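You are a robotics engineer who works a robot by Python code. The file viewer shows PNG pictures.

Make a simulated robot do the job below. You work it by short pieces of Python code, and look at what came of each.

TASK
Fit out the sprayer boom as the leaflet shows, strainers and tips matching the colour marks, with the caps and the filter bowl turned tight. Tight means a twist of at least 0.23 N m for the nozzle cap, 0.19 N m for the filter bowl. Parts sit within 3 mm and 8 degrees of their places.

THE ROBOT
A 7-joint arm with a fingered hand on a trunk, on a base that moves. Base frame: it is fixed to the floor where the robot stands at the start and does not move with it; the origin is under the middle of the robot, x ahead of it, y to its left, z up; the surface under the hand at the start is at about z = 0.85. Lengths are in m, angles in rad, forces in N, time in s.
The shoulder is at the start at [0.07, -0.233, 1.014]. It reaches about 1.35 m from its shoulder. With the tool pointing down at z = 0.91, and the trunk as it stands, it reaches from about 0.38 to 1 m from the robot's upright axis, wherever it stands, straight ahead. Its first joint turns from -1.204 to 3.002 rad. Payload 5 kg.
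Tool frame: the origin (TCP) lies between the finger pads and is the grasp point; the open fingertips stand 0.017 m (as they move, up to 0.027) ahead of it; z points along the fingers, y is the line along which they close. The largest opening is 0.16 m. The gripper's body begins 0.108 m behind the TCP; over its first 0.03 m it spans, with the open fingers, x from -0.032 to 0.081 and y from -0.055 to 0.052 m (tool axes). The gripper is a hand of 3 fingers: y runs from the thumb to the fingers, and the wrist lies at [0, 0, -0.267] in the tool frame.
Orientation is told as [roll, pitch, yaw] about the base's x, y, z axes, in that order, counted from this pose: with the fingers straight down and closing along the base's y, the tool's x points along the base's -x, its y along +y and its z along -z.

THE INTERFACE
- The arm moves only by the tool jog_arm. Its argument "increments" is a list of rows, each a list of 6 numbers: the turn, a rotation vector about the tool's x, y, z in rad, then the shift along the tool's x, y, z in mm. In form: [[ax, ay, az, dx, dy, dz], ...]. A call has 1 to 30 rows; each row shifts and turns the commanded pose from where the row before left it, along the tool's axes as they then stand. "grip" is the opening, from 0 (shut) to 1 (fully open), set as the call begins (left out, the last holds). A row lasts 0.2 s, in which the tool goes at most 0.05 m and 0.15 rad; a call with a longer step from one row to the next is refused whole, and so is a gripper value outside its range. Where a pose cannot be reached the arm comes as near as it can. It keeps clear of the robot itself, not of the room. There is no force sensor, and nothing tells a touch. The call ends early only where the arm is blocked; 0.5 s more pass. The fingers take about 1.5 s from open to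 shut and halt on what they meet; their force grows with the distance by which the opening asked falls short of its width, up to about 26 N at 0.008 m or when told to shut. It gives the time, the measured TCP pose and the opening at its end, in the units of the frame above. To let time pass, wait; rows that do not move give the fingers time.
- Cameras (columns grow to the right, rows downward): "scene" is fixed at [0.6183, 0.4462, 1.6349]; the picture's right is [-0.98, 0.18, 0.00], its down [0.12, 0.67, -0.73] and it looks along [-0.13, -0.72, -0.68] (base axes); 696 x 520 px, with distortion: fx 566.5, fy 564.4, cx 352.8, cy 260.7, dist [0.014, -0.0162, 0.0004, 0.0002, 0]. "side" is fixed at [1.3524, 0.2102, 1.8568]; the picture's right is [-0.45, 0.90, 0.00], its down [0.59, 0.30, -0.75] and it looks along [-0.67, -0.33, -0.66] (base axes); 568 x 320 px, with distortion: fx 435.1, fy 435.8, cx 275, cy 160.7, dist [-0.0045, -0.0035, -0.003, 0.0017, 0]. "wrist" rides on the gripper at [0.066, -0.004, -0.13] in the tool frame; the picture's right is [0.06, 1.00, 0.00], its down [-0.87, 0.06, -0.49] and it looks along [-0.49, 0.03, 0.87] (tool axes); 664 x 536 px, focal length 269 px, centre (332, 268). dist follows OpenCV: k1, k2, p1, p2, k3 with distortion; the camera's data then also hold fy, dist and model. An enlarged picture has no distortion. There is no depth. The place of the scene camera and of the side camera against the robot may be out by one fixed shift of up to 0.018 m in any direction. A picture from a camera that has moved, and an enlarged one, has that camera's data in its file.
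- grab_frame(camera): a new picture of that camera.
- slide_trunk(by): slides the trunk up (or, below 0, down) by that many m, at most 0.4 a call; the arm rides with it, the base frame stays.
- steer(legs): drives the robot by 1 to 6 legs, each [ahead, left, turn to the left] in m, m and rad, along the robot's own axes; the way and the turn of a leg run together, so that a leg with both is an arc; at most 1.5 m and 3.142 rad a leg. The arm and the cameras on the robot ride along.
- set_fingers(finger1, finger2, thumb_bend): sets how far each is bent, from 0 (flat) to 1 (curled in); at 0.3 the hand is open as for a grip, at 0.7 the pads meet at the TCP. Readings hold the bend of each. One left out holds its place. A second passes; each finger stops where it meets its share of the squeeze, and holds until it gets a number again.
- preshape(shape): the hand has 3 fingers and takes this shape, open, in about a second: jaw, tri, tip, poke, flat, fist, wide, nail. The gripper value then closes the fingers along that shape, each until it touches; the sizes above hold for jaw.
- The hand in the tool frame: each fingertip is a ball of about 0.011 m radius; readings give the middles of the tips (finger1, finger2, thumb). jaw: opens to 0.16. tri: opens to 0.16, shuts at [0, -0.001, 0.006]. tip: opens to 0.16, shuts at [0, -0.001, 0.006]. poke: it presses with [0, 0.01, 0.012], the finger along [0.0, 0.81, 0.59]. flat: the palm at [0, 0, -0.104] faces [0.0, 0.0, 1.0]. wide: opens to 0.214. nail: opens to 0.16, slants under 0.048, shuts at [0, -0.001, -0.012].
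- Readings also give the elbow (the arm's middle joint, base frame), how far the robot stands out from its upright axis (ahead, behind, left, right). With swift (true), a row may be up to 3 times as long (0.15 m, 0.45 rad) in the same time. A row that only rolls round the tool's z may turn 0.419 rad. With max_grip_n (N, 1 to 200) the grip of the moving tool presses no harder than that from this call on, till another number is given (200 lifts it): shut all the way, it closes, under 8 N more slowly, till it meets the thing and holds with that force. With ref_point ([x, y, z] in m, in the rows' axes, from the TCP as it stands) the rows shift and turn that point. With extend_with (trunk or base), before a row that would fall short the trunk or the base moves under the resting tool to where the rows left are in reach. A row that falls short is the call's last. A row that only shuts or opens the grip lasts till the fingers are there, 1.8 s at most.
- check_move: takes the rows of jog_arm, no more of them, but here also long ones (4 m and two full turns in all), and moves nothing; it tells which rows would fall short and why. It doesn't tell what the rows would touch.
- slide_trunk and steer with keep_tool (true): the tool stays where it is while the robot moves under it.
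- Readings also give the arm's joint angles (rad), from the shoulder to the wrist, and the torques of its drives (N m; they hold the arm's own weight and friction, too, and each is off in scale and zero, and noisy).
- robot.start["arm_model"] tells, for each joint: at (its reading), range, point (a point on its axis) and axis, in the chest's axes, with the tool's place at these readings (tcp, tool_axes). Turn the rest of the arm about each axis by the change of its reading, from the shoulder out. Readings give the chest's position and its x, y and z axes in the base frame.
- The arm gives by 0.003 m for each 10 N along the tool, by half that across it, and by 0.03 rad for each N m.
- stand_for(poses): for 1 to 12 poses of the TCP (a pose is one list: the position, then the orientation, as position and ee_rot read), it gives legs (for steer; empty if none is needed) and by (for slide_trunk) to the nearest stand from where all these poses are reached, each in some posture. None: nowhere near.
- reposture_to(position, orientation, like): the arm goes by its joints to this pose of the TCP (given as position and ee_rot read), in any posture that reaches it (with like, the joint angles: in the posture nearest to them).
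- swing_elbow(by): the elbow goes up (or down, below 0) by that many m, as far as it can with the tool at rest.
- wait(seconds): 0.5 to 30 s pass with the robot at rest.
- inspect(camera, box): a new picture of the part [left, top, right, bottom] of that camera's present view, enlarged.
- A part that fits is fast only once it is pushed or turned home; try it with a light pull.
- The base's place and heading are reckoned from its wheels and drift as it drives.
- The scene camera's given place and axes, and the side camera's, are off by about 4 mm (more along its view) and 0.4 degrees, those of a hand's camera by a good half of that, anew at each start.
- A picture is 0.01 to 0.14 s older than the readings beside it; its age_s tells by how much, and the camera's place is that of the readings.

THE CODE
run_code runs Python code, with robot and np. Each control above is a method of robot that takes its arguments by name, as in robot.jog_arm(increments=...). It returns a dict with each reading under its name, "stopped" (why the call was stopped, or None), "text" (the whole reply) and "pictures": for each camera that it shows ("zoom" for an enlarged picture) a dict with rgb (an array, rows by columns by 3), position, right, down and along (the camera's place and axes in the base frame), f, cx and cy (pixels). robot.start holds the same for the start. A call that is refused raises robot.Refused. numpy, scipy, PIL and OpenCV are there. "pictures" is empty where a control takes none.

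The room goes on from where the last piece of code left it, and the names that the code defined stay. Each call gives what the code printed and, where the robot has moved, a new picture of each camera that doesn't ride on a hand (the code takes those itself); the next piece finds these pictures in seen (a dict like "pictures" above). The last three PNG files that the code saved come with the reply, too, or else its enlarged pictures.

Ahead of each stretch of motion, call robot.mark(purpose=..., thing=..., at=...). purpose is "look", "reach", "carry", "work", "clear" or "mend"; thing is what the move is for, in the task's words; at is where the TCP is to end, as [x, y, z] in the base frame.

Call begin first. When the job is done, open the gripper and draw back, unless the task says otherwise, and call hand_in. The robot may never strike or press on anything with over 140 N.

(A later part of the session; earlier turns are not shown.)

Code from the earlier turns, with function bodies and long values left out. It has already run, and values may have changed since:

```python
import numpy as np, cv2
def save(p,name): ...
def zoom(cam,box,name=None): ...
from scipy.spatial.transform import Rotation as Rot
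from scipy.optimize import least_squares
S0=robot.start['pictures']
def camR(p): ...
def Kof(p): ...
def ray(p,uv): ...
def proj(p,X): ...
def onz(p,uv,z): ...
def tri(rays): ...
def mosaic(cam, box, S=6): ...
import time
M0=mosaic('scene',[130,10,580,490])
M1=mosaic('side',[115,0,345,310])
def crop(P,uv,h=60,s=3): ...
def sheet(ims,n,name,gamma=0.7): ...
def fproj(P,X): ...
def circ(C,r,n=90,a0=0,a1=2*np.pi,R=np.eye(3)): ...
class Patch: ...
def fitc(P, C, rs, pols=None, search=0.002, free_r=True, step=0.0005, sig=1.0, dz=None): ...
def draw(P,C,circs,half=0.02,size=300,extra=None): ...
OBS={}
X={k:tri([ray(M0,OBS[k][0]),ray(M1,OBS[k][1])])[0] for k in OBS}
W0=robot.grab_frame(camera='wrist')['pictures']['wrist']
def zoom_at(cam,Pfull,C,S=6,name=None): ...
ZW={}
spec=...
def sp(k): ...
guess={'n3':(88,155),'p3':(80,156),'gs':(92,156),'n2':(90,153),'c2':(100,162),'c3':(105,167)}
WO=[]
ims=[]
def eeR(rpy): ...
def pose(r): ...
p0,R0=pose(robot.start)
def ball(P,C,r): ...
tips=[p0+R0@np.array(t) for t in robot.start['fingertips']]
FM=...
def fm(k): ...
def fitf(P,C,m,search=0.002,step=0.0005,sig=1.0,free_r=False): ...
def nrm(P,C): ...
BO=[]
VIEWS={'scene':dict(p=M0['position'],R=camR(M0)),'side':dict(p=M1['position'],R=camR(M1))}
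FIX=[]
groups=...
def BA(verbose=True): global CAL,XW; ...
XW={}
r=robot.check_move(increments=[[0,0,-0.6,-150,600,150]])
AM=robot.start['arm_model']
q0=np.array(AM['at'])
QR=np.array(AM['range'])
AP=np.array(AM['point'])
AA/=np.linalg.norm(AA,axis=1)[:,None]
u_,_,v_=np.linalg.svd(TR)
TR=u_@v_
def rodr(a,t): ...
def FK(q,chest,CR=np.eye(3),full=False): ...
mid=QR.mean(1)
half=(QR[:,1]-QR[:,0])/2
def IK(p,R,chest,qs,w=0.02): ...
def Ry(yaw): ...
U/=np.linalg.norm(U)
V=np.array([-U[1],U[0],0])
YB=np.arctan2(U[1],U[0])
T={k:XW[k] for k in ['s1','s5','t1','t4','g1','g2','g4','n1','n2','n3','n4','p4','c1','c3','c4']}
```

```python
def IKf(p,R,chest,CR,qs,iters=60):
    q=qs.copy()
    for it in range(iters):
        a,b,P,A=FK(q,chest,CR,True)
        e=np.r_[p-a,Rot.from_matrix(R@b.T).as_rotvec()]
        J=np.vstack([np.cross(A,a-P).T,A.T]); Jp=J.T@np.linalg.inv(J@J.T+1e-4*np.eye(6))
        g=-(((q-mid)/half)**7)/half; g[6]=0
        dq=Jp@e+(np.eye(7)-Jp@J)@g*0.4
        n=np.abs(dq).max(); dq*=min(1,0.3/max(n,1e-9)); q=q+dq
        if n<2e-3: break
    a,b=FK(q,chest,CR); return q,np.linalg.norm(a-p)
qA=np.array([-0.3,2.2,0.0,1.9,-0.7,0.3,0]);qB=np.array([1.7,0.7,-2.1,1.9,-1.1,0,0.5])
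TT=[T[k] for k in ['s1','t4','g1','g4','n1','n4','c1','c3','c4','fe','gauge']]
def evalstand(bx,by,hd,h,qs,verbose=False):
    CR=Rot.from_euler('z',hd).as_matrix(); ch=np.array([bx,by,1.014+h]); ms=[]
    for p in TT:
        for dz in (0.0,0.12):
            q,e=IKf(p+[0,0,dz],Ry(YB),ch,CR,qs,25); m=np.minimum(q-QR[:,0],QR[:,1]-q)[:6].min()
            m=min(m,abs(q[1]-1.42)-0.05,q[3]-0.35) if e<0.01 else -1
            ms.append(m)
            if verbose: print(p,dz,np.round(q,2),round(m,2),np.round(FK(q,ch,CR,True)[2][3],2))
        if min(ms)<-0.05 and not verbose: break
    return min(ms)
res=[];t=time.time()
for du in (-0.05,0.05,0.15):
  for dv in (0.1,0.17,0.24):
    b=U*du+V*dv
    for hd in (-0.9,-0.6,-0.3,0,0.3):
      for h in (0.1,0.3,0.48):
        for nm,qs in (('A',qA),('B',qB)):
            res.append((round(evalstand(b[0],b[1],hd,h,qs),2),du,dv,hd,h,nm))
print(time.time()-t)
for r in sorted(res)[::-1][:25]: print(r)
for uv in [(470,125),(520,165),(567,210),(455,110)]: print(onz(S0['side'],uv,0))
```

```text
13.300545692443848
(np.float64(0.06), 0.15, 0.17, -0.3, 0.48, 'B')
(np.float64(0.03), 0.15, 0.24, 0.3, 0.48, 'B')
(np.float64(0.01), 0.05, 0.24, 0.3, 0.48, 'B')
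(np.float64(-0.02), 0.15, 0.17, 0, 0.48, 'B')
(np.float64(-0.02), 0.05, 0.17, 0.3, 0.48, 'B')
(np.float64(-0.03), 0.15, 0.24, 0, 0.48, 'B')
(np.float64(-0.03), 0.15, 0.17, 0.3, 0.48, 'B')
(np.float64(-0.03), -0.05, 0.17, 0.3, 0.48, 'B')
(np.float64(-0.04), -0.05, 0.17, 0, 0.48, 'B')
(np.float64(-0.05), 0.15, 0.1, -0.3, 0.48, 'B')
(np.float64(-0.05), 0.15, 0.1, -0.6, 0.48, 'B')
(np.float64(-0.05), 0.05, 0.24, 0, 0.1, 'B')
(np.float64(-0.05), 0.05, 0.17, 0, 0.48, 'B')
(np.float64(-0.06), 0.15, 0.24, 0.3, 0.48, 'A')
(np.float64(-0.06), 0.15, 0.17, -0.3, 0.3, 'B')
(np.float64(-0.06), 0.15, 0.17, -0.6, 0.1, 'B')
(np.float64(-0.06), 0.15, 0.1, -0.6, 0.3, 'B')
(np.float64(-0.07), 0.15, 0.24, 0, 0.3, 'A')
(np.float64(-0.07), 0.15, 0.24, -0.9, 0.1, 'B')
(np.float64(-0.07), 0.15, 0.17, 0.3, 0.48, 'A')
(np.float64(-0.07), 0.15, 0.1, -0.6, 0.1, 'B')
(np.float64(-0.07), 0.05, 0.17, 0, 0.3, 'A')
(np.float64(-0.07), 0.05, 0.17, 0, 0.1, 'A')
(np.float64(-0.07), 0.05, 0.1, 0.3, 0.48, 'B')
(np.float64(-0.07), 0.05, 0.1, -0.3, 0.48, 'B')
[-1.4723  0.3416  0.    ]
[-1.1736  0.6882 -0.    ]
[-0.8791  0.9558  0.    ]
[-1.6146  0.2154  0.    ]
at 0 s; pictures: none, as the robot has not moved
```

```python
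a=FK(q0,np.zeros(3),full=True)
for q2 in np.arange(1.0,2.0,0.1):
    q=q0.copy();q[1]=q2; A=FK(q,np.zeros(3),full=True)[3]; print(round(q2,1),round(abs(A[0]@A[2]),3),end='; ')
print()
def show(du,dv,hd,h,qs):
    b=U*du+V*dv; print('stand',b,hd,h)
    for k,p in T.items():
        CR=Rot.from_euler('z',hd).as_matrix(); ch=np.array([b[0],b[1],1.014+h])
        q,e=IK(CR.T@(p+[0,0,0.03]-ch)+[0,0,0],CR.T@Ry(YB),np.zeros(3),qs)
        print('  %5s'%k,np.round(q,2),'m %.2f e %.3f'%(np.minimum(q-QR[:,0],QR[:,1]-q)[:6].min(),e),np.round(FK(q,ch,CR,True)[2][3],2))
show(0.05,0.17,0,0.3,qA); show(0.05,0.17,0,0.3,qB); show(0.1,0.17,0.3,0.4,qA); show(0.1,0.2,-0.6,0.4,qB)
```

```text
1.0 0.841; 1.1 0.891; 1.2 0.932; 1.3 0.964; 1.4 0.985; 1.5 0.997; 1.6 1.0; 1.7 0.992; 1.8 0.974; 1.9 0.946; 
stand [-0.0555  0.1683  0.    ] 0 0.3
     s1 [-1.15  2.57  0.88  1.87 -0.98  0.2   0.64] m 0.00 e 0.240 [ 0.47 -0.34  1.49]
     s5 [-1.    2.45  0.67  2.16 -0.92  0.1   0.7 ] m 0.12 e 0.000 [ 0.4  -0.4   1.54]
     t1 [-0.92  2.36  0.56  2.29 -0.9   0.04  0.68] m 0.21 e 0.000 [ 0.36 -0.44  1.54]
     t4 [-0.72  2.19  0.31  2.46 -0.9  -0.06  0.58] m 0.05 e 0.000 [ 0.26 -0.51  1.55]
     g1 [-0.56  2.54 -0.38  2.51 -0.26 -0.09  0.34] m 0.00 e 0.165 [ 0.28 -0.39  1.68]
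     g2 [-0.53  2.54 -0.57  2.51 -0.14 -0.08  0.19] m 0.00 e 0.268 [ 0.27 -0.39  1.69]
     g4 [-0.37  2.44 -0.95  2.51 -0.06 -0.08 -0.13] m 0.00 e 0.289 [ 0.18 -0.44  1.69]
     n1 [-0.92  2.41  0.59  1.92 -0.95  0.28  0.44] m 0.16 e 0.000 [ 0.37 -0.42  1.56]
     n2 [-0.57  2.16  0.23  2.21 -0.95  0.16  0.32] m 0.31 e 0.000 [ 0.21 -0.52  1.57]
     n3 [ 0.13  2.08 -0.55  2.35 -0.94  0.11  0.03] m 0.17 e 0.000 [ 0.01 -0.56  1.58]
     n4 [ 0.65  2.26 -1.22  2.31 -0.91  0.13 -0.4 ] m 0.20 e 0.000 [-0.18 -0.52  1.59]
     p4 [ 0.56  2.19 -1.19  2.18 -0.86  0.15 -0.44] m 0.33 e 0.000 [-0.13 -0.54  1.57]
     c1 [-1.15  2.57  0.78  1.7  -0.9   0.26  0.49] m 0.00 e 0.353 [ 0.47 -0.34  1.49]
     c3 [-1.15  2.57  0.15  1.1  -0.52  0.78  0.11] m 0.00 e 0.008 [ 0.46 -0.36  1.48]
     c4 [ 0.53  2.2  -1.45  1.92 -0.65  0.27 -0.72] m 0.36 e 0.000 [-0.14 -0.53  1.58]
     fe [ 0.37  2.41 -1.54  2.51 -0.39 -0.08 -0.55] m 0.00 e 0.001 [-0.13 -0.46  1.68]
  gauge [-0.2   2.46 -1.2   2.51 -0.04 -0.02 -0.32] m 0.00 e 0.238 [ 0.11 -0.44  1.72]
   bowl [-1.    2.33  0.28  1.31 -0.81  0.58 -0.14] m 0.15 e 0.000 [ 0.36 -0.46  1.5 ]
stand [-0.0555  0.1683  0.    ] 0 0.3
     s1 [ 1.88  0.56 -2.12  1.81 -1.14  0.17  0.61] m 0.33 e 0.000 [ 0.49 -0.33  1.45]
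     s5 [ 1.93  0.84 -2.14  2.15 -1.19  0.04  0.65] m 0.27 e 0.000 [ 0.39 -0.46  1.44]
     t1 [ 1.94  0.97 -2.15  2.27 -1.23 -0.01  0.64] m 0.24 e 0.000 [ 0.34 -0.5   1.42]
     t4 [ 1.96  1.24 -2.14  2.46 -1.34 -0.07  0.57] m 0.06 e 0.000 [ 0.22 -0.58  1.38]
     g1 [ 2.    1.54 -2.15  2.51 -1.47 -0.07  0.36] m 0.00 e 0.178 [ 0.06 -0.62  1.32]
     g2 [-0.53  2.54 -0.57  2.51 -0.14 -0.08  0.19] m 0.00 e 0.268 [ 0.27 -0.39  1.69]
     g4 [-0.37  2.44 -0.95  2.51 -0.06 -0.08 -0.13] m 0.00 e 0.289 [ 0.18 -0.44  1.69]
     n1 [ 2.01  0.88 -2.18  1.9  -1.23  0.18  0.36] m 0.24 e 0.000 [ 0.37 -0.47  1.46]
     n2 [ 2.1   1.28 -2.17  2.19 -1.41  0.07  0.26] m 0.06 e 0.000 [ 0.19 -0.59  1.4 ]
     n3 [ 0.13  2.08 -0.55  2.35 -0.94  0.11  0.03] m 0.17 e 0.000 [ 0.01 -0.56  1.58]
     n4 [ 0.65  2.26 -1.22  2.31 -0.91  0.13 -0.4 ] m 0.20 e 0.000 [-0.18 -0.52  1.59]
     p4 [ 0.56  2.19 -1.19  2.18 -0.86  0.15 -0.44] m 0.33 e 0.000 [-0.13 -0.54  1.57]
     c1 [ 1.83  0.56 -2.13  1.58 -1.15  0.22  0.4 ] m 0.32 e 0.000 [ 0.49 -0.33  1.43]
     c3 [ 1.74  0.77 -2.18  0.9  -1.25  0.4  -0.45] m 0.21 e 0.000 [ 0.43 -0.43  1.37]
     c4 [ 0.53  2.2  -1.45  1.92 -0.65  0.27 -0.72] m 0.36 e 0.000 [-0.14 -0.53  1.58]
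     fe [ 0.37  2.41 -1.54  2.51 -0.39 -0.08 -0.55] m 0.00 e 0.001 [-0.13 -0.46  1.68]
  gauge [-0.2   2.46 -1.2   2.51 -0.04 -0.02 -0.32] m 0.00 e 0.238 [ 0.11 -0.44  1.72]
   bowl [ 1.86  1.02 -2.17  1.2  -1.29  0.27 -0.43] m 0.17 e 0.000 [ 0.33 -0.52  1.39]
stand [-0.0144  0.1967  0.    ] 0.3 0.4
     s1 [-1.04  2.33  0.43  2.03 -0.76  0.03  0.72] m 0.11 e 0.000 [ 0.58 -0.27  1.59]
     s5 [-0.84  2.1   0.18  2.3  -0.78 -0.16  0.63] m 0.21 e 0.000 [ 0.49 -0.39  1.59]
     t1 [-0.67  1.96  0.    2.39 -0.85 -0.25  0.55] m 0.13 e 0.000 [ 0.43 -0.45  1.56]
     t4 [ 0.    1.89 -0.8   2.49 -0.79 -0.35  0.33] m 0.02 e 0.000 [ 0.3  -0.51  1.57]
     g1 [-0.24  2.11 -1.1   2.51 -0.17 -0.39  0.  ] m 0.00 e 0.027 [ 0.34 -0.45  1.67]
     g2 [ 0.08  2.1  -1.45  2.51 -0.21 -0.39 -0.16] m 0.00 e 0.000 [ 0.25 -0.49  1.67]
     g4 [-0.23  2.11 -1.65  2.45  0.32 -0.31 -0.45] m 0.06 e 0.000 [ 0.32 -0.46  1.67]
     n1 [-0.62  2.03  0.06  2.08 -0.87  0.06  0.39] m 0.43 e 0.000 [ 0.43 -0.43  1.6 ]
     n2 [ 0.19  1.99 -0.85  2.28 -0.83 -0.05  0.16] m 0.23 e 0.000 [ 0.26 -0.51  1.62]
     n3 [ 0.51  2.22 -1.49  2.32 -0.57 -0.06 -0.21] m 0.19 e 0.000 [ 0.12 -0.49  1.69]
     n4 [-0.33  2.2  -1.76  2.19  0.47  0.06 -0.4 ] m 0.32 e 0.000 [ 0.34 -0.43  1.71]
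     p4 [-0.26  2.17 -1.71  2.07  0.38  0.12 -0.35] m 0.40 e 0.000 [ 0.33 -0.44  1.69]
     c1 [-1.07  2.32  0.39  1.83 -0.72  0.15  0.56] m 0.08 e 0.000 [ 0.58 -0.28  1.58]
     c3 [-1.02  2.09  0.02  1.24 -0.58  0.56 -0.04] m 0.13 e 0.000 [ 0.51 -0.39  1.53]
     c4 [-0.36  1.93 -1.92  1.72  0.7   0.22 -0.28] m 0.64 e 0.000 [ 0.32 -0.5   1.57]
     fe [-0.43  1.96 -1.97  2.3   0.8  -0.15 -0.67] m 0.21 e 0.000 [ 0.33 -0.49  1.59]
  gauge [-0.35  2.1  -1.8   2.42  0.56 -0.21 -0.57] m 0.10 e 0.000 [ 0.34 -0.46  1.66]
   bowl [-0.57  1.88 -0.19  1.4  -0.83  0.38 -0.26] m 0.58 e 0.000 [ 0.39 -0.48  1.54]
stand [-0.0315  0.2214  0.    ] -0.6 0.4
     s1 [ 1.68 -0.09 -2.03  1.42 -1.12  0.17  0.31] m 0.32 e 0.000 [ 0.4  -0.25  1.46]
     s5 [ 1.72  0.19 -2.06  1.8  -1.08  0.04  0.37] m 0.38 e 0.000 [ 0.31 -0.38  1.48]
     t1 [ 1.72  0.31 -2.08  1.92 -1.09 -0.02  0.36] m 0.38 e 0.000 [ 0.26 -0.43  1.48]
     t4 [ 1.72  0.54 -2.1   2.1  -1.11 -0.11  0.29] m 0.35 e 0.000 [ 0.16 -0.5   1.47]
     g1 [ 1.69  0.78 -2.1   2.21 -1.16 -0.18  0.16] m 0.30 e 0.000 [ 0.03 -0.55  1.45]
     g2 [ 1.68  0.91 -2.09  2.25 -1.18 -0.21  0.08] m 0.27 e 0.000 [-0.03 -0.56  1.44]
     g4 [ 1.63  1.17 -2.03  2.28 -1.24 -0.24 -0.14] m 0.22 e 0.000 [-0.18 -0.56  1.42]
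     n1 [ 1.77  0.18 -2.08  1.51 -1.1   0.22  0.14] m 0.36 e 0.000 [ 0.31 -0.37  1.51]
     n2 [ 1.8   0.53 -2.1   1.84 -1.12  0.09  0.07] m 0.35 e 0.000 [ 0.16 -0.49  1.51]
     n3 [ 1.81  0.9  -2.1   2.01 -1.19 -0.   -0.14] m 0.27 e 0.000 [-0.04 -0.56  1.49]
     n4 [ 1.78  1.28 -2.02  2.02 -1.31 -0.05 -0.49] m 0.15 e 0.000 [-0.24 -0.55  1.44]
     p4 [ 1.72  1.22 -2.01  1.87 -1.26 -0.03 -0.57] m 0.20 e 0.000 [-0.21 -0.56  1.44]
     c1 [ 1.61 -0.15 -2.04  1.09 -1.16  0.25  0.08] m 0.25 e 0.000 [ 0.42 -0.22  1.42]
     c3 [ 1.49 -0.11 -2.57  0.29 -0.91  0.85 -0.4 ] m 0.00 e 0.392 [ 0.4  -0.25  1.34]
     c4 [ 1.53  1.33 -1.85  1.59 -1.25 -0.01 -0.94] m 0.22 e 0.000 [-0.27 -0.54  1.4 ]
     fe [ 1.06  1.53 -1.39  2.27 -1.33 -0.22 -0.5 ] m 0.14 e 0.000 [-0.38 -0.5   1.4 ]
  gauge [ 1.62  1.34 -1.95  2.3  -1.31 -0.2  -0.27] m 0.16 e 0.000 [-0.27 -0.54  1.41]
   bowl [ 1.57  0.03 -2.49  0.47 -1.04  0.79 -0.54] m 0.08 e 0.001 [ 0.36 -0.32  1.39]
at 0 s; pictures: none, as the robot has not moved
```

```python
def IKm(p,R,qs,iters=40):
    # max-margin IK in the chest frame
    q=qs.copy()
    for it in range(iters):
        a,b,P,A=FK(q,np.zeros(3),np.eye(3),True)
        e=np.r_[p-a,Rot.from_matrix(R@b.T).as_rotvec()]
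        J=np.vstack([np.cross(A,a-P).T,A.T]); Jp=J.T@np.linalg.inv(J@J.T+1e-6*np.eye(6))
        g=np.exp(-np.clip((q-QR[:,0])/0.2,-2,50))-np.exp(-np.clip((QR[:,1]-q)/0.2,-2,50)); g[6]=0
        dq=Jp@e+(np.eye(7)-Jp@J)@g*0.3
        n=np.abs(dq).max(); dq*=min(1,0.3/max(n,1e-9)); q=q+dq
        if n<2e-3: break
    a,b=FK(q,np.zeros(3)); return q,np.linalg.norm(a-p)
TK=['g4','gauge','g1','c3','c1','s1','n4','c4','fe']
def ev(du,dv,hd,h,qs,verbose=False):
    b=U*du+V*dv;CR=Rot.from_euler('z',hd).as_matrix(); ch=np.array([b[0],b[1],1.014+h]); ms=[]
    for k in TK:
        for dz in (0.0,0.11):
            q,e=IKm(CR.T@(T[k]+[0,0,dz]-ch),CR.T@Ry(YB),qs); m=np.minimum(q-QR[:,0],QR[:,1]-q)[:6].min()
            m=min(m,q[3]-0.4) if e<0.01 else -1; ms.append(m)
            if verbose: print(k,dz,np.round(q,2),round(m,2),np.round(FK(q,ch,CR,True)[2][3],2))
        if min(ms)<0.0 and not verbose: break
    return round(float(min(ms)),2)
res=[];t=time.time()
for du in (0.1,0.17,0.24,0.31):
  for dv in (0.12,0.17,0.22,0.27):
    for h in (0.3,0.42,0.5):
      for nm,qs,hs in (('A',qA,(0.0,0.3,0.6,0.9)),('B',qB,(-0.9,-0.6,-0.3))):
        for hd in hs: res.append((ev(du,dv,hd,h,qs),du,dv,hd,h,nm))
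print(time.time()-t)
for nm in 'AB':
    for r in [r for r in sorted(res)[::-1] if r[-1]==nm][:12]: print(r)
```

```text
26.604372262954712
(0.08, 0.31, 0.27, 0.3, 0.42, 'A')
(0.06, 0.24, 0.22, 0.3, 0.42, 'A')
(0.04, 0.31, 0.22, 0.3, 0.3, 'A')
(0.03, 0.31, 0.22, 0.3, 0.42, 'A')
(0.02, 0.24, 0.27, 0.3, 0.3, 'A')
(0.02, 0.17, 0.27, 0.3, 0.3, 'A')
(0.01, 0.31, 0.27, 0.0, 0.3, 'A')
(0.01, 0.17, 0.22, 0.3, 0.42, 'A')
(-0.0, 0.31, 0.17, 0.3, 0.5, 'A')
(-0.0, 0.17, 0.27, 0.6, 0.42, 'A')
(-0.0, 0.1, 0.22, 0.0, 0.3, 'A')
(-0.0, 0.1, 0.17, 0.6, 0.3, 'A')
(0.18, 0.31, 0.22, -0.3, 0.5, 'B')
(0.13, 0.31, 0.22, -0.3, 0.42, 'B')
(0.12, 0.31, 0.27, -0.3, 0.3, 'B')
(0.11, 0.31, 0.17, -0.3, 0.5, 'B')
(0.11, 0.17, 0.17, -0.3, 0.5, 'B')
(0.1, 0.31, 0.12, -0.6, 0.5, 'B')
(0.1, 0.24, 0.17, -0.3, 0.5, 'B')
(0.1, 0.24, 0.12, -0.6, 0.5, 'B')
(0.06, 0.31, 0.22, -0.3, 0.3, 'B')
(0.06, 0.24, 0.22, -0.3, 0.42, 'B')
(0.05, 0.31, 0.17, -0.6, 0.5, 'B')
(0.04, 0.31, 0.12, -0.9, 0.42, 'B')
at 0 s; pictures: none, as the robot has not moved
```

```python
res=[];t=time.time()
for du in (0.2,0.25,0.3,0.35,0.4):
  for dv in (0.17,0.2,0.23,0.26,0.29):
    for h in (0.44,0.5):
        for hd in (-0.5,-0.35,-0.2,0): res.append((ev(du,dv,hd,h,qB),du,dv,hd,h))
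print(time.time()-t)
for r in sorted(res)[::-1][:20]: print(r)
b=sorted(res)[-1]; ev(*b[1:],qB,True)
# shelf behind the table
for uv in [(120,0),(131,75),(165,232)]: print('shelf upright',ray(S0['scene'],uv))
print(tri([ray(S0['scene'],(313,72)),ray(S0['side'],(141,90))]),tri([ray(S0['scene'],(362,201)),ray(S0['side'],(198,151))]))
zoom('side',[0,0,200,320],'a.png');zoom('scene',[0,0,340,260],'b.png')
```

```text
38.71650242805481
(0.26, 0.4, 0.26, -0.2, 0.44)
(0.26, 0.4, 0.23, -0.2, 0.5)
(0.23, 0.35, 0.23, -0.2, 0.5)
(0.22, 0.4, 0.23, -0.35, 0.44)
(0.22, 0.4, 0.2, -0.35, 0.5)
(0.22, 0.35, 0.26, -0.2, 0.44)
(0.22, 0.35, 0.23, 0, 0.5)
(0.21, 0.4, 0.23, 0, 0.5)
(0.21, 0.35, 0.26, 0, 0.5)
(0.2, 0.4, 0.23, -0.2, 0.44)
(0.2, 0.4, 0.2, -0.2, 0.5)
(0.2, 0.4, 0.17, -0.5, 0.5)
(0.2, 0.35, 0.29, 0, 0.44)
(0.2, 0.3, 0.26, 0, 0.5)
(0.2, 0.3, 0.23, -0.2, 0.5)
(0.19, 0.4, 0.23, -0.35, 0.5)
(0.19, 0.4, 0.2, -0.5, 0.5)
(0.19, 0.35, 0.23, -0.35, 0.44)
(0.19, 0.35, 0.2, -0.35, 0.5)
(0.18, 0.4, 0.26, 0, 0.44)
g4 0.0 [ 1.11  2.06 -1.93  1.98 -0.78 -0.07 -0.96] 0.51 [-0.11 -0.26  1.55]
g4 0.11 [ 0.92  2.18 -1.64  2.08 -0.86  0.04 -0.91] 0.38 [-0.12 -0.22  1.63]
gauge 0.0 [ 1.07  2.13 -1.91  1.91 -0.77  0.02 -1.06] 0.44 [-0.13 -0.23  1.57]
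gauge 0.11 [ 0.88  2.25 -1.66  2.   -0.83  0.13 -1.02] 0.32 [-0.13 -0.2   1.66]
g1 0.0 [ 1.14  1.88 -1.84  2.14 -0.91 -0.23 -0.64] 0.37 [-0.03 -0.31  1.51]
g1 0.11 [ 0.89  2.   -1.45  2.25 -1.   -0.09 -0.56] 0.26 [-0.05 -0.28  1.59]
c3 0.0 [ 1.46  0.83 -2.11  0.69 -1.09  0.42 -0.82] 0.29 [ 0.52 -0.26  1.39]
c3 0.11 [ 1.66  0.89 -2.18  0.83 -1.19  0.41 -0.81] 0.28 [ 0.49 -0.28  1.47]
c1 0.0 [ 1.58  0.9  -2.08  1.8  -1.07 -0.1   0.07] 0.39 [ 0.49 -0.28  1.44]
c1 0.11 [ 1.8   0.92 -2.15  1.9  -1.15  0.01  0.14] 0.32 [ 0.47 -0.29  1.52]
s1 0.0 [ 1.6   0.95 -2.1   2.04 -1.1  -0.2   0.23] 0.37 [ 0.46 -0.29  1.45]
s1 0.11 [ 1.84  0.96 -2.17  2.14 -1.17 -0.06  0.31] 0.3 [ 0.45 -0.3   1.53]
n4 0.0 [ 1.06  2.   -1.75  1.63 -0.92  0.17 -1.13] 0.55 [-0.07 -0.28  1.55]
n4 0.11 [ 0.78  2.11 -1.47  1.71 -0.92  0.29 -1.08] 0.46 [-0.07 -0.25  1.64]
c4 0.0 [ 1.12  1.71 -2.05  0.95 -0.78  0.54 -1.35] 0.52 [ 0.04 -0.34  1.46]
c4 0.11 [ 0.97  1.83 -1.68  1.02 -1.03  0.47 -1.49] 0.43 [ 0.01 -0.32  1.51]
fe 0.0 [ 1.1   2.16 -2.    1.76 -0.72  0.12 -1.21] 0.41 [-0.15 -0.22  1.57]
fe 0.11 [ 0.91  2.27 -1.77  1.85 -0.77  0.22 -1.18] 0.29 [-0.15 -0.19  1.66]
shelf upright (array([0.6183, 0.4462, 1.6349]), array([ 0.1865, -0.9371, -0.295 ]))
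shelf upright (array([0.6183, 0.4462, 1.6349]), array([ 0.1925, -0.8983, -0.3949]))
shelf upright (array([0.6183, 0.4462, 1.6349]), array([ 0.181 , -0.7693, -0.6126]))
(array([ 0.4994, -0.6831,  1.1177]), [0.0018760139945161454, 0.0018760139945163633]) (array([ 0.4165, -0.5635,  0.8554]), [0.0017051884491552478, 0.0017051884491552584])
at 0 s; pictures: a.png, b.png
```

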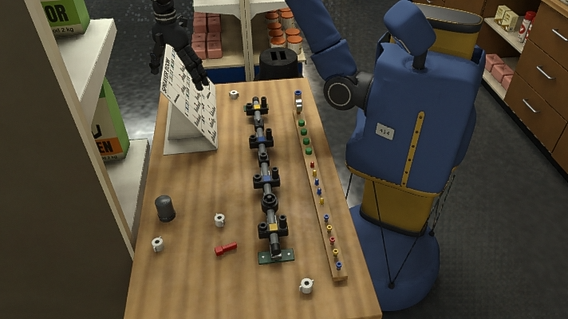

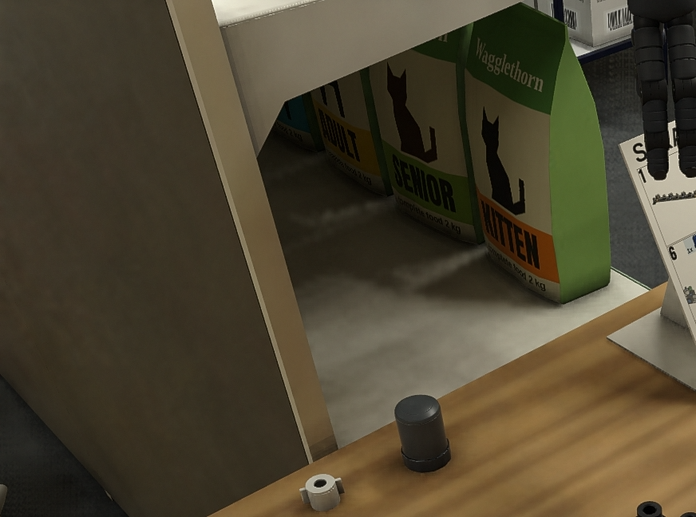

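```python
res=[]
for du in (0.3,0.35,0.4):
  for dv in (0.24,0.26,0.28,0.3):
        for hd in (-0.35,-0.2,-0.05): res.append((ev(du,dv,hd,0.4,qB),du,dv,hd))
for r in sorted(res)[::-1][:8]: print(r)
def vline(rs):
    A=np.zeros((2,2));b=np.zeros(2)
    for o,v in rs:
        n=np.array([-v[1],v[0]]);n/=np.linalg.norm(n);A+=np.outer(n,n);b+=n*(n@o[:2])
    return np.linalg.solve(A,b)
print('upright',vline([ray(S0['scene'],(131,110)),ray(S0['side'],(78,150))]))
print('shelf corner',tri([ray(S0['scene'],(107,10)),ray(S0['side'],(67,110))]))
for uv in [(10,310),(470,128)]: p=onz(S0['scene'],uv,0.85); print(p@U,p@V)
for k in ('c3','c1','n1','n4','s1','c4'): print(k,XW[k]@U,XW[k]@V)
```

```text
(0.23, 0.4, 0.26, -0.2)
(0.21, 0.4, 0.28, -0.2)
(0.21, 0.4, 0.24, -0.35)
(0.19, 0.4, 0.24, -0.2)
(0.19, 0.35, 0.26, -0.2)
(0.18, 0.4, 0.3, -0.05)
(0.17, 0.4, 0.28, -0.05)
(0.17, 0.35, 0.28, -0.05)
upright [ 0.8525 -0.5665]
shelf corner (array([ 0.8443, -0.5619,  1.3009]), [0.0025914330110644052, 0.0025914330110640986])
0.7153273424966872 -0.9317895231397798
-0.4255519506305915 -0.730190735780159
c3 0.42180847440729397 -0.8856886751996813
c1 0.6116502682967108 -0.490631411001569
n1 0.4366752891234455 -0.5305019899083077
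n4 -0.163630046196957 -0.5305019899083077
s1 0.5766537264001987 -0.3986671001687738
c4 -0.3199106530966481 -0.6436997361875493
at 0 s; pictures: none, as the robot has not moved
```

```python
b=U*0.37+V*0.26; th=-0.2
A=np.array([[np.sin(th),-(1-np.cos(th))],[1-np.cos(th),np.sin(th)]])/th
leg=np.linalg.solve(A,b[:2]-np.array([-0.0026,0.0036])); print(b,leg)
robot.mark(purpose='reach',thing='yellow strainer',at=[0.6665,-0.024,0.96])
r=robot.slide_trunk(by=0.4); print(r['text'])
r=robot.steer(legs=[[float(leg[0]),float(leg[1]),th]]); print(r['text'])
LAST=r
```

```text
[0.1565 0.4243 0.    ] [0.1165 0.4352]
time_s: 5.3
position: [0.4669, -0.652, 1.5626]
ee_rot: [0.002, 0.002, 0.003]
width: 0.1598
shape: jaw
bend: [0.3, 0.3, 0.3]
fingertips: [[0.0149, 0.0904, 0.0065], [-0.0145, 0.0899, 0.0073], [-0.0002, -0.0927, 0.0043]]
joint angles: [0.161, 2.56, -0.12, 1.756, -1.464, 0.972, 0.089]
joint torques: [13.79, 45.98, 8.36, -14.95, -0.04, 0.17, 0.1]
elbow: [0.0309, -0.5423, 1.8782]
trunk travel left (down, up): [-0.804, 0.136]
robot x, y, heading: [-0.0026, 0.0036, -0.0]
stands out: [0.511, 0.28, 0.28, 0.758]
chest position: [0.0035, -0.0065, 1.4108]
chest axes: [[1.0, 0.0, -0.0017], [0.0, 1.0, 0.0052], [0.0017, -0.0052, 1.0]]
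time_s: 8.1
position: [0.4838, -0.32, 1.5574]
ee_rot: [0.005, 0.002, -0.203]
width: 0.1599
shape: jaw
bend: [0.3, 0.3, 0.3]
fingertips: [[0.0147, 0.09, 0.0063], [-0.0151, 0.0907, 0.0062], [-0.0002, -0.0927, 0.0043]]
joint angles: [0.162, 2.559, -0.126, 1.754, -1.466, 0.972, 0.086]
joint torques: [13.77, 48.57, 8.19, -14.06, -0.01, 0.19, 0.13]
elbow: [0.0799, -0.1267, 1.8788]
trunk travel left (down, up): [-0.802, 0.138]
robot x, y, heading: [0.1631, 0.4165, -0.209]
stands out: [0.51, 0.28, 0.28, 0.763]
chest position: [0.1596, 0.4078, 1.4114]
chest axes: [[0.9794, -0.2021, -0.0015], [0.2021, 0.9793, 0.0067], [0.0001, -0.0068, 1.0]]
at 8 s; pictures: scene, side
```

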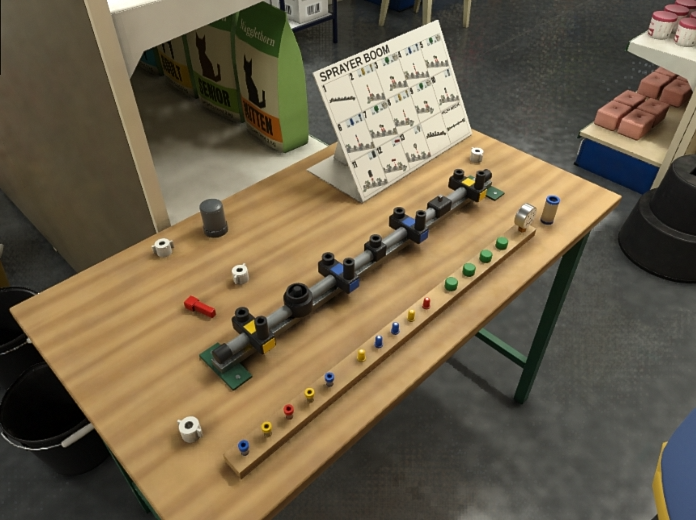

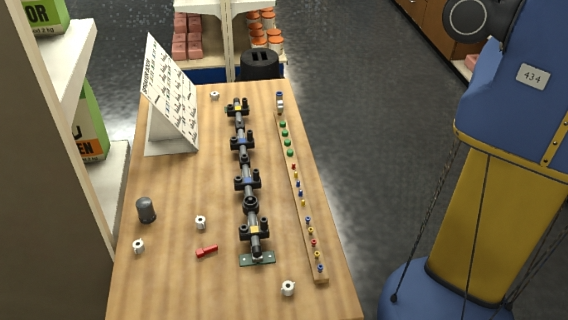

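```python
W=robot.grab_frame(camera='wrist')['pictures']['wrist']; save(W,'a.png')
pc,Rc=pose(LAST)
def rows_between(poses,p,R):
    rows=[]
    for p1,R1 in poses:
        rows.append(list(map(float,np.r_[Rot.from_matrix(R.T@R1).as_rotvec(),R.T@(p1-p)*1000]))); p,R=p1,R1
    return rows
def chk(keys,dz=0.02):
    ps=[(T[k]+[0,0,dz],Ry(YB)) for k in keys]
    r=robot.check_move(increments=rows_between(ps,pc,Rc)); print(keys,r['text'])
T.update({k:XW[k] for k in XW})
chk(['s2','n1','t1','n1','c1','n1','g1','p1'])
chk(['c3','n2','g4','n4','c4'])
chk(['fe','gauge','bowl'])
# which order do turn and shift take within a row?
print(pc,robot.check_move(increments=[[0,0,0.5,0,0,100],[0,0,-1.0,100,0,0]])['text'])
print(pc+Rc@np.array([100,0,0])@np.eye(3)*0, pc+Rc@[0,0,.1]+Rc@Rot.from_rotvec([0,0,.5]).apply([.1,0,0]))
```

```text
['s2', 'n1', 't1', 'n1', 'c1', 'n1', 'g1', 'p1'] every row is in reach
fingertips at the last pose, as now bent (base frame): [[0.63, -0.167, 0.935], [0.654, -0.15, 0.935], [0.745, -0.308, 0.936]]
['c3', 'n2', 'g4', 'n4', 'c4'] would fall short: row 1, 2 (row 1: joint 1, 2 at its end (1 is at the shoulder); short by 0.043 m and 0.052 rad; another posture of the arm reaches the last pose; with extend_with the robot looks for a place from which the rows are in reach)
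fingertips at the last pose, as now bent (base frame): [[0.04, -0.644, 0.896], [0.064, -0.627, 0.896], [0.155, -0.785, 0.898]]
['fe', 'gauge', 'bowl'] every row is in reach
fingertips at the last pose, as now bent (base frame): [[0.682, -0.473, 0.919], [0.706, -0.456, 0.919], [0.798, -0.614, 0.921]]
[ 0.4838 -0.32    1.5574] every row is in reach
fingertips at the last pose, as now bent (base frame): [[0.367, -0.169, 1.456], [0.396, -0.161, 1.456], [0.435, -0.339, 1.457]]
[ 0.4838 -0.32    1.5574] [ 0.4074 -0.2548  1.4578]
at 8 s; pictures: scene, side, a.png
```

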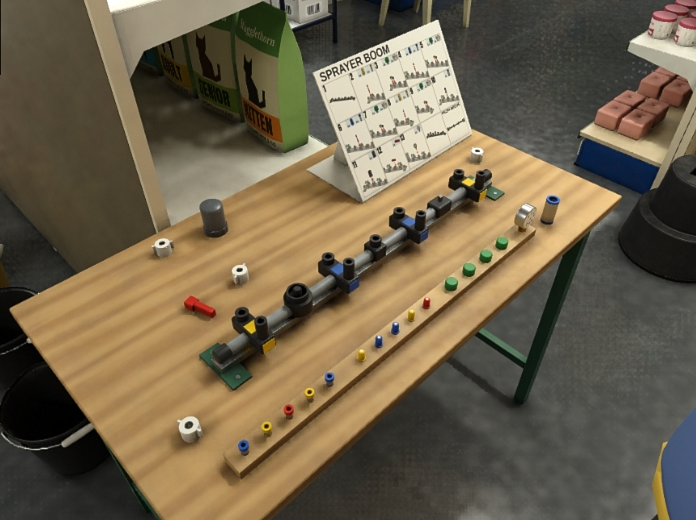

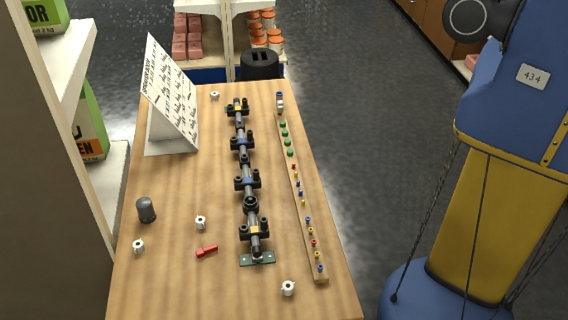

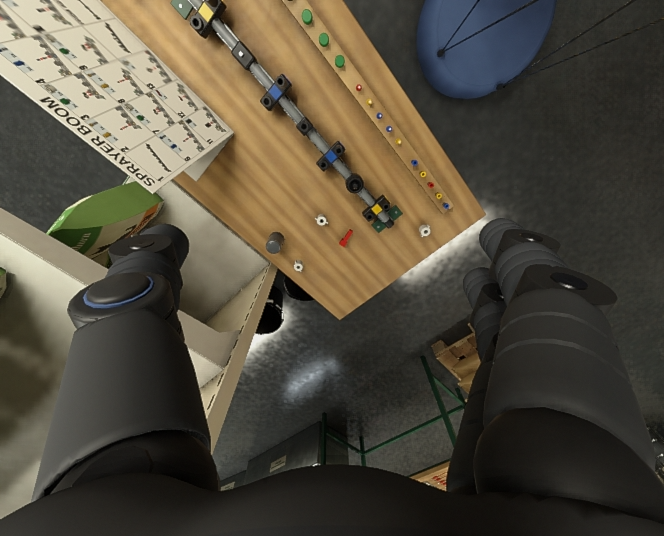

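```python
PIV=np.array([0.45,-0.3,0.9]); DR=np.zeros(3)
def r2w(p,R=None):
    Q=Rot.from_euler('z',DR[2]).as_matrix(); q=Q@(np.array(p)-PIV)+PIV+[DR[0],DR[1],0]
    return q if R is None else (q,Q@R)
def w2r(p,R=None):
    Q=Rot.from_euler('z',DR[2]).as_matrix(); q=Q.T@(np.array(p)-PIV-[DR[0],DR[1],0])+PIV
    return q if R is None else (q,Q.T@R)
def BA(verbose=True):
    global XW,CAL,DR
    keys=sorted({o[1] for o in BO}); wv=[v for v in VIEWS if v not in('scene','side')]; N0=24
    x0=np.r_[np.zeros(N0+6*len(wv)),np.concatenate([XW.get(k,X.get(k)) for k in keys])*1000]
    def unpack(x):
        cams={}
        for i,n in enumerate(('scene','side')):
            q=x[3+6*i:9+6*i]/1000; cams[n]=(VIEWS[n]['p']+x[:3]/1000+q[:3],VIEWS[n]['R']@Rot.from_rotvec(q[3:]).as_matrix().T)
        h=x[15:21]/1000; d=x[21:24]/1000; Q=Rot.from_euler('z',d[2]).as_matrix(); Hh=Rot.from_rotvec(h[3:]).as_matrix()
        for i,n in enumerate(wv):
            q=x[N0+6*i:N0+6+6*i]/1000; V_=VIEWS[n]
            p=V_['p']+V_['R'].T@h[:3]+q[:3]; R=Hh@V_['R']@Rot.from_rotvec(q[3:]).as_matrix().T
            if n!='w0': p=Q@(p-PIV)+PIV+[d[0],d[1],0]; R=R@Q.T
            cams[n]=(p,R)
        return cams,dict(zip(keys,x[N0+6*len(wv):].reshape(-1,3)/1000))
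    byv={n:[i for i,o in enumerate(BO) if o[0]==n] for n in VIEWS}
    UV=np.array([o[2] for o in BO]);SG=np.array([o[3] for o in BO])
    def res(x):
        cams,Y=unpack(x); P=np.array([Y[o[1]] for o in BO]); e=np.zeros((len(BO),2))
        for n,ii in byv.items():
            if ii: q=(P[ii]-cams[n][0])@cams[n][1].T; e[ii]=(q[:,:2]/q[:,2:]-UV[ii])*q[:,2:]/SG[ii,None]
        r=[e.ravel()]
        for n,t,uv,s in FIX:
            q=cams[n][1]@(t-cams[n][0]); r.append((q[:2]/q[2]-uv)*q[2]/s)
        r+= [x[:3]/12,x[3:6]/4,x[6:9]/5,x[9:12]/4,x[12:15]/5,x[15:18]/1.5,x[18:21]/3,x[21:24]/30]
        for i in range(len(wv)): r+=[x[N0+6*i:N0+3+6*i]/0.8,x[N0+3+6*i:N0+6+6*i]/3]
        for g in groups:
            A=np.array([Y[k] for k in g]); r.append((A[:,2]-A[:,2].mean())/0.0002)
            if g[0][0] in 'np': r.append((np.diff(A[:,:2],2,axis=0)/0.0002).ravel())
        return np.concatenate(r)
    o=least_squares(res,x0,loss='soft_l1',f_scale=2); cams,Y=unpack(o.x); XW.update(Y); CAL=dict(cams=cams,h=o.x[15:21]/1000,x=o.x); DR=o.x[21:24]/1000
    if verbose:
        print('cost %.1f'%o.cost,len(o.fun),'shift',o.x[:3],'hand',o.x[15:21],'drift',o.x[21:24])
        for n in wv[-4:]: j=wv.index(n); print(n,o.x[N0+6*j:N0+6+6*j])
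        for b,e in zip(BO,o.fun[:2*len(BO)].reshape(-1,2)):
            if np.abs(e).max()>2.5: print('  off',b[0],b[1],e)
def setcam(P,p,R):
    Q=dict(P); Q['position']=p; Q['right'],Q['down'],Q['along']=R; return Q
def wcorr(P):  # hand-camera picture with calibrated pose in the table's frame
    R=camR(P); h=CAL['h']; p=P['position']+R.T@h[:3]; R=Rot.from_rotvec(h[3:]).as_matrix()@R
    p,Rt=r2w(p,R.T); return setcam(P,p,Rt.T)
def fcorr(P,cam): return setcam(P,*CAL['cams'][cam])
def wview(keys,search=0.003,step=0.0005,add=True,sig=1.0,name='a.png',S=6,sg=0.00025):
    W=robot.grab_frame(camera='wrist')['pictures']['wrist']; Wc=wcorr(W); n='w%d'%(len(VIEWS)-2); ims=[]; out={}
    if add: VIEWS[n]=dict(p=W['position'],R=camR(W),tool=pose(LAST))
    for k in keys:
        uv=proj(Wc,XW[k])
        if not(10<uv[0]<654 and 10<uv[1]<526): print('out',k); continue
        d=np.dot(XW[k]-Wc['position'],Wc['along']); s=float(np.clip(536/(2*(fm(k)[0][0]+search+0.004)*269/d),1.5,S))
        Z=wcorr(zoom_at('wrist',Wc,XW[k],s))
        C,r,sc=fitf(Z,XW[k],fm(k),search,step,sig); out[k]=C; print(k,np.round((C-XW[k])*1000,2),round(sc,2))
        ims.append(draw(Z,C,[(C+[0,0,m[1]],m[0]) for m in fm(k)],0.02,240))
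        if add: BO.append((n,k,nrm(Z,C),sg))
    if ims: sheet(ims,min(5,len(ims)),name)
    return W,out
W,o=wview(['c1','c2','c3','s2','s4','n1','n3','g1','g3'],0.016,0.001,sig=1.5,sg=0.0004)
```

```text
c1 [-1.96 -3.04  0.  ] 2.7
c2 [-0.94 -3.21  0.  ] 3.08
c3 [-0.6  -2.78  0.  ] 2.9
s2 [-1.95 -3.41  0.  ] 3.36
s4 [-1.8  -3.44  0.  ] 3.34
n1 [-1.42 -3.58  0.  ] 2.51
n3 [-0.95 -4.2   0.  ] 2.91
g1 [-2.1  -4.61  0.  ] 0.78
g3 [-1.5  -4.66  0.  ] 0.92
at 8 s; pictures: a.png
```

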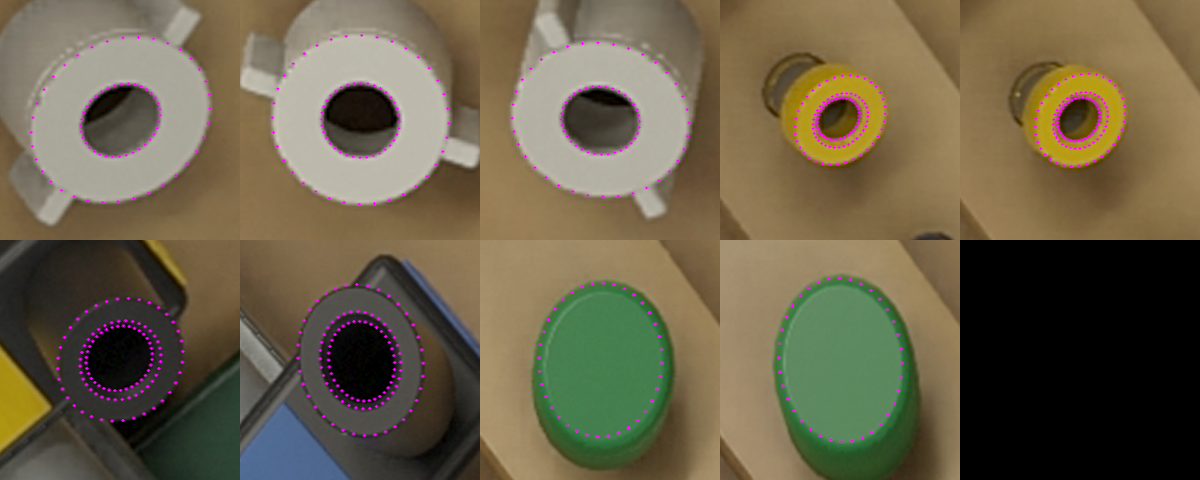

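```python
BA()
ch=np.array(LAST['chest position']); CR=np.array(LAST['chest axes']).T
ph=w2r(XW['s2']+[0,0,0.16])
q,e=IKm(CR.T@(ph-ch),CR.T@Ry(YB),qB); print(q,e)
robot.mark(purpose='reach',thing='yellow strainer',at=list(map(float,w2r(XW['s2']))))
r=robot.reposture_to(position=list(map(float,ph)),orientation=[0,0,float(YB-DR[2])],like=list(map(float,q))); print(ph,r['text']); LAST=r
```

```text
cost 8.1 218 shift [  1.091  -14.0485   2.4894] hand [-1.3705 -0.5149 -0.6192 -0.2254  1.6021 -0.1245] drift [ 0.6862  4.0103 -2.5383]
w0 [-0.1892 -0.3801  0.1443 -1.5312  0.594  -0.8524]
w1 [ 0.0005  0.0028 -0.0646  0.0908 -0.4738 -0.0242]
[ 2.0599  0.9677 -2.2127  2.2303 -1.2284  0.0763  0.3794] 5.534880906198847e-07
[ 0.6652 -0.0271  1.0527] time_s: 17.9
position: [0.6645, -0.0266, 1.0516]
ee_rot: [-0.002, -0.001, 0.609]
width: 0.1599
shape: jaw
bend: [0.3, 0.3, 0.3]
fingertips: [[0.0147, 0.09, 0.0063], [-0.0151, 0.0907, 0.0062], [-0.0002, -0.0927, 0.0043]]
joint angles: [2.075, 0.962, -2.222, 2.248, -1.225, 0.073, 0.393]
joint torques: [41.26, -17.57, 11.52, -1.93, 0.12, 0.24, 0.22]
elbow: [0.3997, -0.3251, 1.5581]
trunk travel left (down, up): [-0.802, 0.138]
robot x, y, heading: [0.1629, 0.416, -0.209]
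stands out: [0.67, 0.28, 0.28, 0.778]
chest position: [0.1641, 0.4083, 1.4116]
chest axes: [[0.9794, -0.202, -0.0036], [0.202, 0.9794, 0.0049], [0.0025, -0.0055, 1.0]]
at 18 s; pictures: scene, side
```

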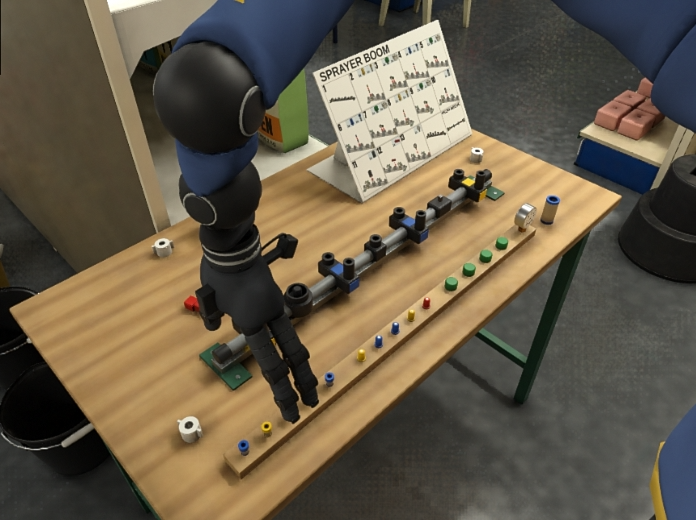

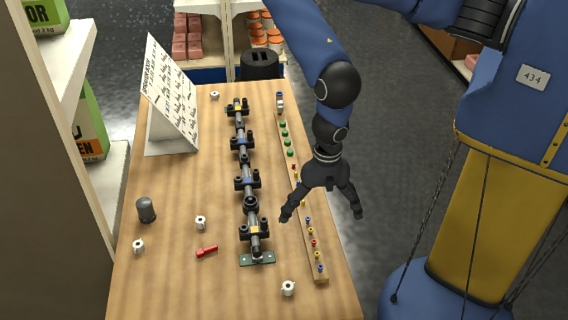

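```python
W,o=wview(['s1','s2','s3','s4','s5','t1','t2','n1','p1','n2','c1'],0.004); save(W,'b.png')
BA()
pc,Rc=w2r(XW['s2']+[0,0,0.16]),Ry(YB-DR[2])
chk(['s2','n1','t1','n1','c1','n1','g1','p1'])
chk(['c3','n2','g4','n4','c4'])
chk(['fe','gauge','bowl','s5','t4'])
```

```text
s1 [1.78 0.92 0.  ] 3.27
s2 [1.69 1.02 0.  ] 3.39
s3 [1.6  0.88 0.  ] 3.06
s4 [1.52 1.01 0.  ] 3.34
s5 [1.53 0.92 0.  ] 3.28
out t1
out t2
n1 [1.48 0.52 0.  ] 2.36
p1 [1.44 0.74 0.  ] 2.4
out n2
c1 [1.81 0.7  0.  ] 2.98
cost 8.8 240 shift [  1.2931 -13.7409   2.8368] hand [-1.0374 -0.6034 -0.623  -0.1573  1.6071 -0.4002] drift [-0.0288  3.3828 -1.6673]
w0 [-0.1811 -0.4175  0.2014 -1.5803  0.3331 -0.8656]
w1 [ 0.1265  0.0712 -0.0092  0.6329 -1.2327 -0.6547]
w2 [-0.1265 -0.0688 -0.123  -0.8831  0.3829  0.3925]
['s2', 'n1', 't1', 'n1', 'c1', 'n1', 'g1', 'p1'] every row is in reach
fingertips at the last pose, as now bent (base frame): [[0.628, -0.17, 0.931], [0.653, -0.153, 0.931], [0.744, -0.311, 0.932]]
['c3', 'n2', 'g4', 'n4', 'c4'] every row is in reach
fingertips at the last pose, as now bent (base frame): [[0.039, -0.647, 0.89], [0.063, -0.63, 0.89], [0.155, -0.788, 0.891]]
['fe', 'gauge', 'bowl', 's5', 't4'] would fall short: row 1, 2, 3 (row 1: joint 3, 5 at its end (1 is at the shoulder); short by 0.537 m and 0.0 rad; another posture of the arm reaches the last pose; with extend_with the robot looks for a place from which the rows are in reach)
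fingertips at the last pose, as now bent (base frame): [[0.335, -0.144, 0.905], [0.36, -0.127, 0.905], [0.451, -0.285, 0.906]]
at 18 s; pictures: scene, side, a.png, b.png
```

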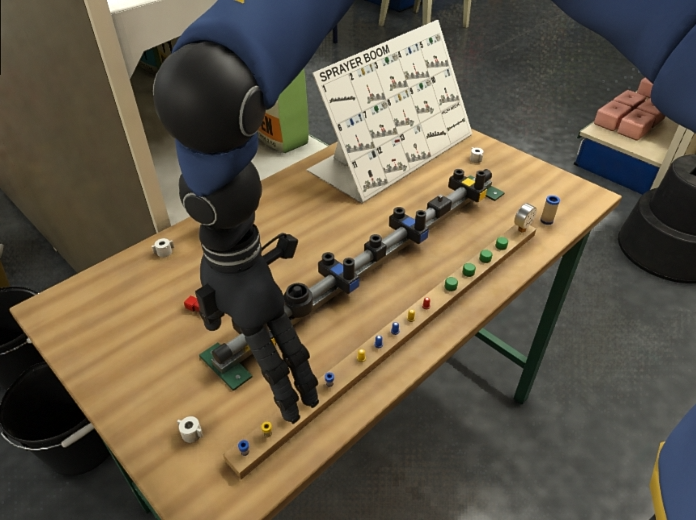

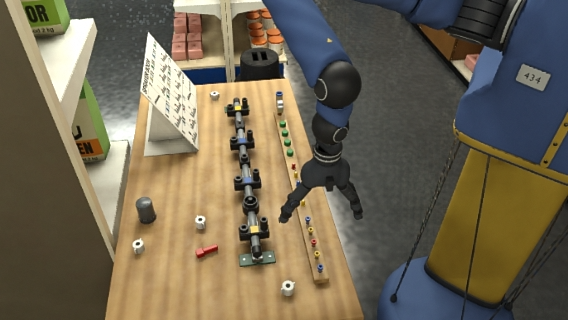

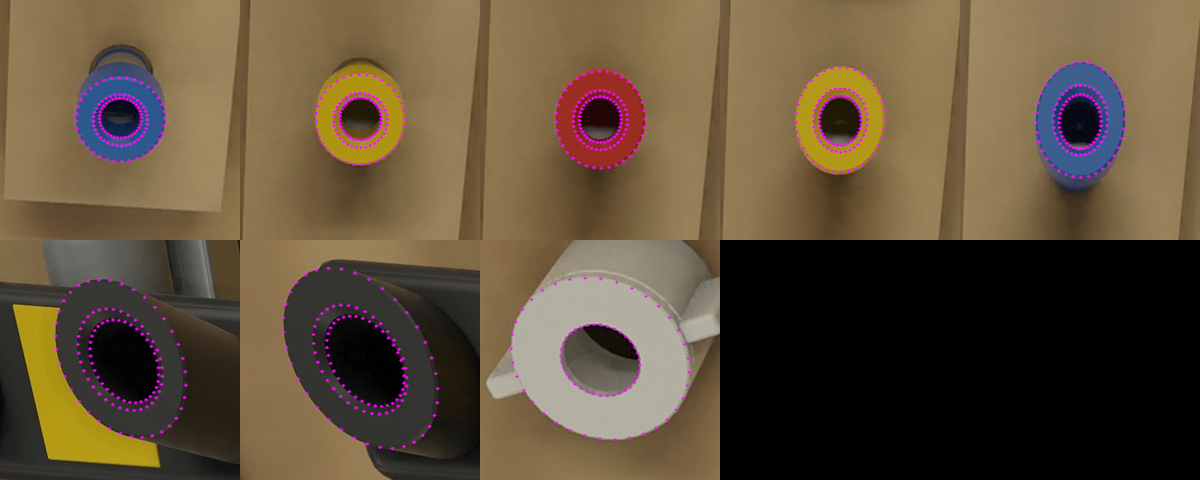

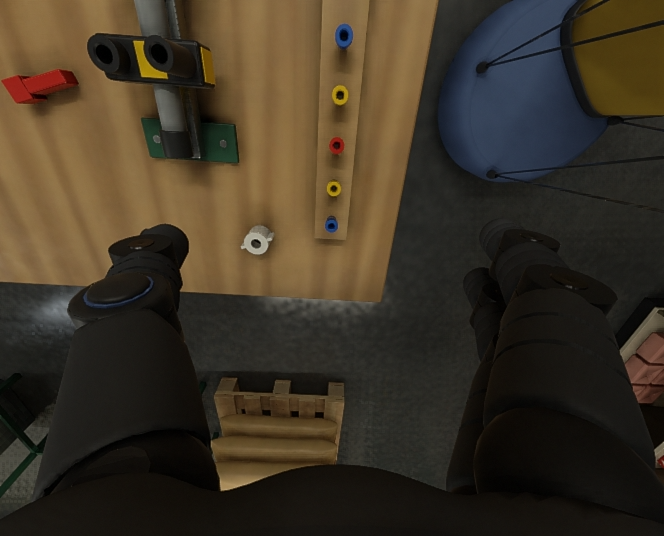

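```python
CMD=dict(p=ph.copy(),yaw=float(YB-DR[2]),tilt=np.zeros(3))
def Rcmd(yaw,tilt): return Rot.from_rotvec(tilt).as_matrix()@Ry(yaw)
def plan(wps,v=0.04,acc=0.014,rnd=0.04,wmax=0.14,vend=None,nmin=1):
    # wps: list of (pos,yaw[,tilt]) in the robot frame; corners are rounded, speed ramps up and down
    P=[np.r_[CMD['p'],CMD['yaw'],CMD['tilt']]]+[np.r_[w[0],w[1],w[2] if len(w)>2 else CMD['tilt']] for w in wps]
    D=[P[0]]
    for i in range(1,len(P)-1):
        a,b,c=P[i-1],P[i],P[i+1]; la=np.linalg.norm((b-a)[:3])+1e-9; lc=np.linalg.norm((c-b)[:3])+1e-9
        rr=rnd[i-1] if isinstance(rnd,(list,tuple)) else rnd
        s=b+(a-b)*min(0.5,rr/la); e=b+(c-b)*min(0.5,rr/lc)
        D+=[(1-t)**2*s+2*t*(1-t)*b+t*t*e for t in np.linspace(0,1,12)]
    D.append(P[-1]); D=np.array(D); d=np.diff(D,axis=0)
    ds=np.maximum(np.linalg.norm(d[:,:3],axis=1),np.hypot(d[:,3],np.linalg.norm(d[:,4:],axis=1))*v/wmax)+1e-9; s=np.r_[0,np.cumsum(ds)]; L=s[-1]
    n=nmin
    while True:
        k=np.arange(n); st=np.minimum(np.minimum(acc*(k+0.7),(vend or acc)*(n-k-0.3)),v)
        if st.sum()>=L: break
        n+=1
    ss=np.cumsum(st)*L/st.sum()
    return np.array([np.interp(ss,s,D[:,j]) for j in range(7)]).T
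def torows(Q):
    return rows_between([(q[:3],Rcmd(q[3],q[4:])) for q in Q],CMD['p'],Rcmd(CMD['yaw'],CMD['tilt']))
LOG=[]
def brief(r):
    p=np.array(r['position']); 
    print('t',r['time_s'],'stop',r['stopped'],'err',np.round((p-CMD['p'])*1000,1),'rot',r['ee_rot'],'w',r['width'],'bend',r['bend'],'\n   tips',r['fingertips'],'\n   q',r['joint angles'],'tq',r['joint torques'],'trunk',r['trunk travel left (down, up)'])
    extra=[l for l in r['text'].split('\n') if l.split(':')[0] not in('time_s','position','ee_rot','width','shape','bend','fingertips','joint angles','joint torques','elbow','trunk travel left (down, up)','robot x, y, heading','stands out','chest position','chest axes')]
    if extra: print('   ',extra)
def run(Q,grip=None,force=None,check=True,quiet=False):
    global LAST
    Q=np.atleast_2d(Q)
    for i in range(0,len(Q),30):
        rows=torows(Q[i:i+30])
        if check:
            c=robot.check_move(increments=rows)
            if 'every row' not in c['text']: raise RuntimeError(c['text'])
        kw={}
        if grip is not None and i==0: kw['grip']=float(grip)
        if force is not None and i==0: kw['max_grip_n']=float(force)
        r=robot.jog_arm(increments=rows,**kw); LAST=r; q=Q[i:i+30][-1]
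        CMD.update(p=q[:3].copy(),yaw=float(q[3]),tilt=q[4:].copy()); LOG.append((q.copy(),{k:v for k,v in r.items() if k!='pictures'}))
        if not quiet or r['stopped']: brief(r)
        if r['stopped']: raise RuntimeError('stopped '+str(r['stopped']))
    return r
def here(): return np.r_[CMD['p'],CMD['yaw'],CMD['tilt']]
def up(z): return np.array([0,0,z])
Y0=float(YB-DR[2])
tgt=w2r(XW['s2'])-V*0.003
Q=plan([(tgt+up(0.045),Y0)],v=0.025,acc=0.008); print(len(Q))
r=run(Q,grip=0.22)
print(r['pictures'].keys())
W=robot.grab_frame(camera='wrist')['pictures']['wrist']; save(W,'a.png')
zoom_at('side',S0['side'],XW['s2']+[0,0.014,0.04],5,'b.png');zoom_at('scene',S0['scene'],XW['s2']+[0,0.014,0.04],4,'c.png');
```

```text
8
t 20.0 stop None err [-1.   1.4  1.2] rot [0.002, -0.001, 0.611] w 0.045 bend [0.6, 0.6, 0.57] 
   tips [[0.0143, 0.0304, 0.0072], [-0.0148, 0.0301, 0.0078], [0.0005, -0.0387, 0.0051]] 
   q [1.782, 0.967, -2.138, 2.164, -1.18, -0.117, 0.328] tq [43.79, -6.65, 11.95, 2.11, 0.11, -0.05, 0.07] trunk [-0.802, 0.138]
    ["joints allow a turn about the tool's z of: [2.618, -3.316]"]
dict_keys([])
at 20 s; pictures: scene, side, a.png, b.png, c.png
```

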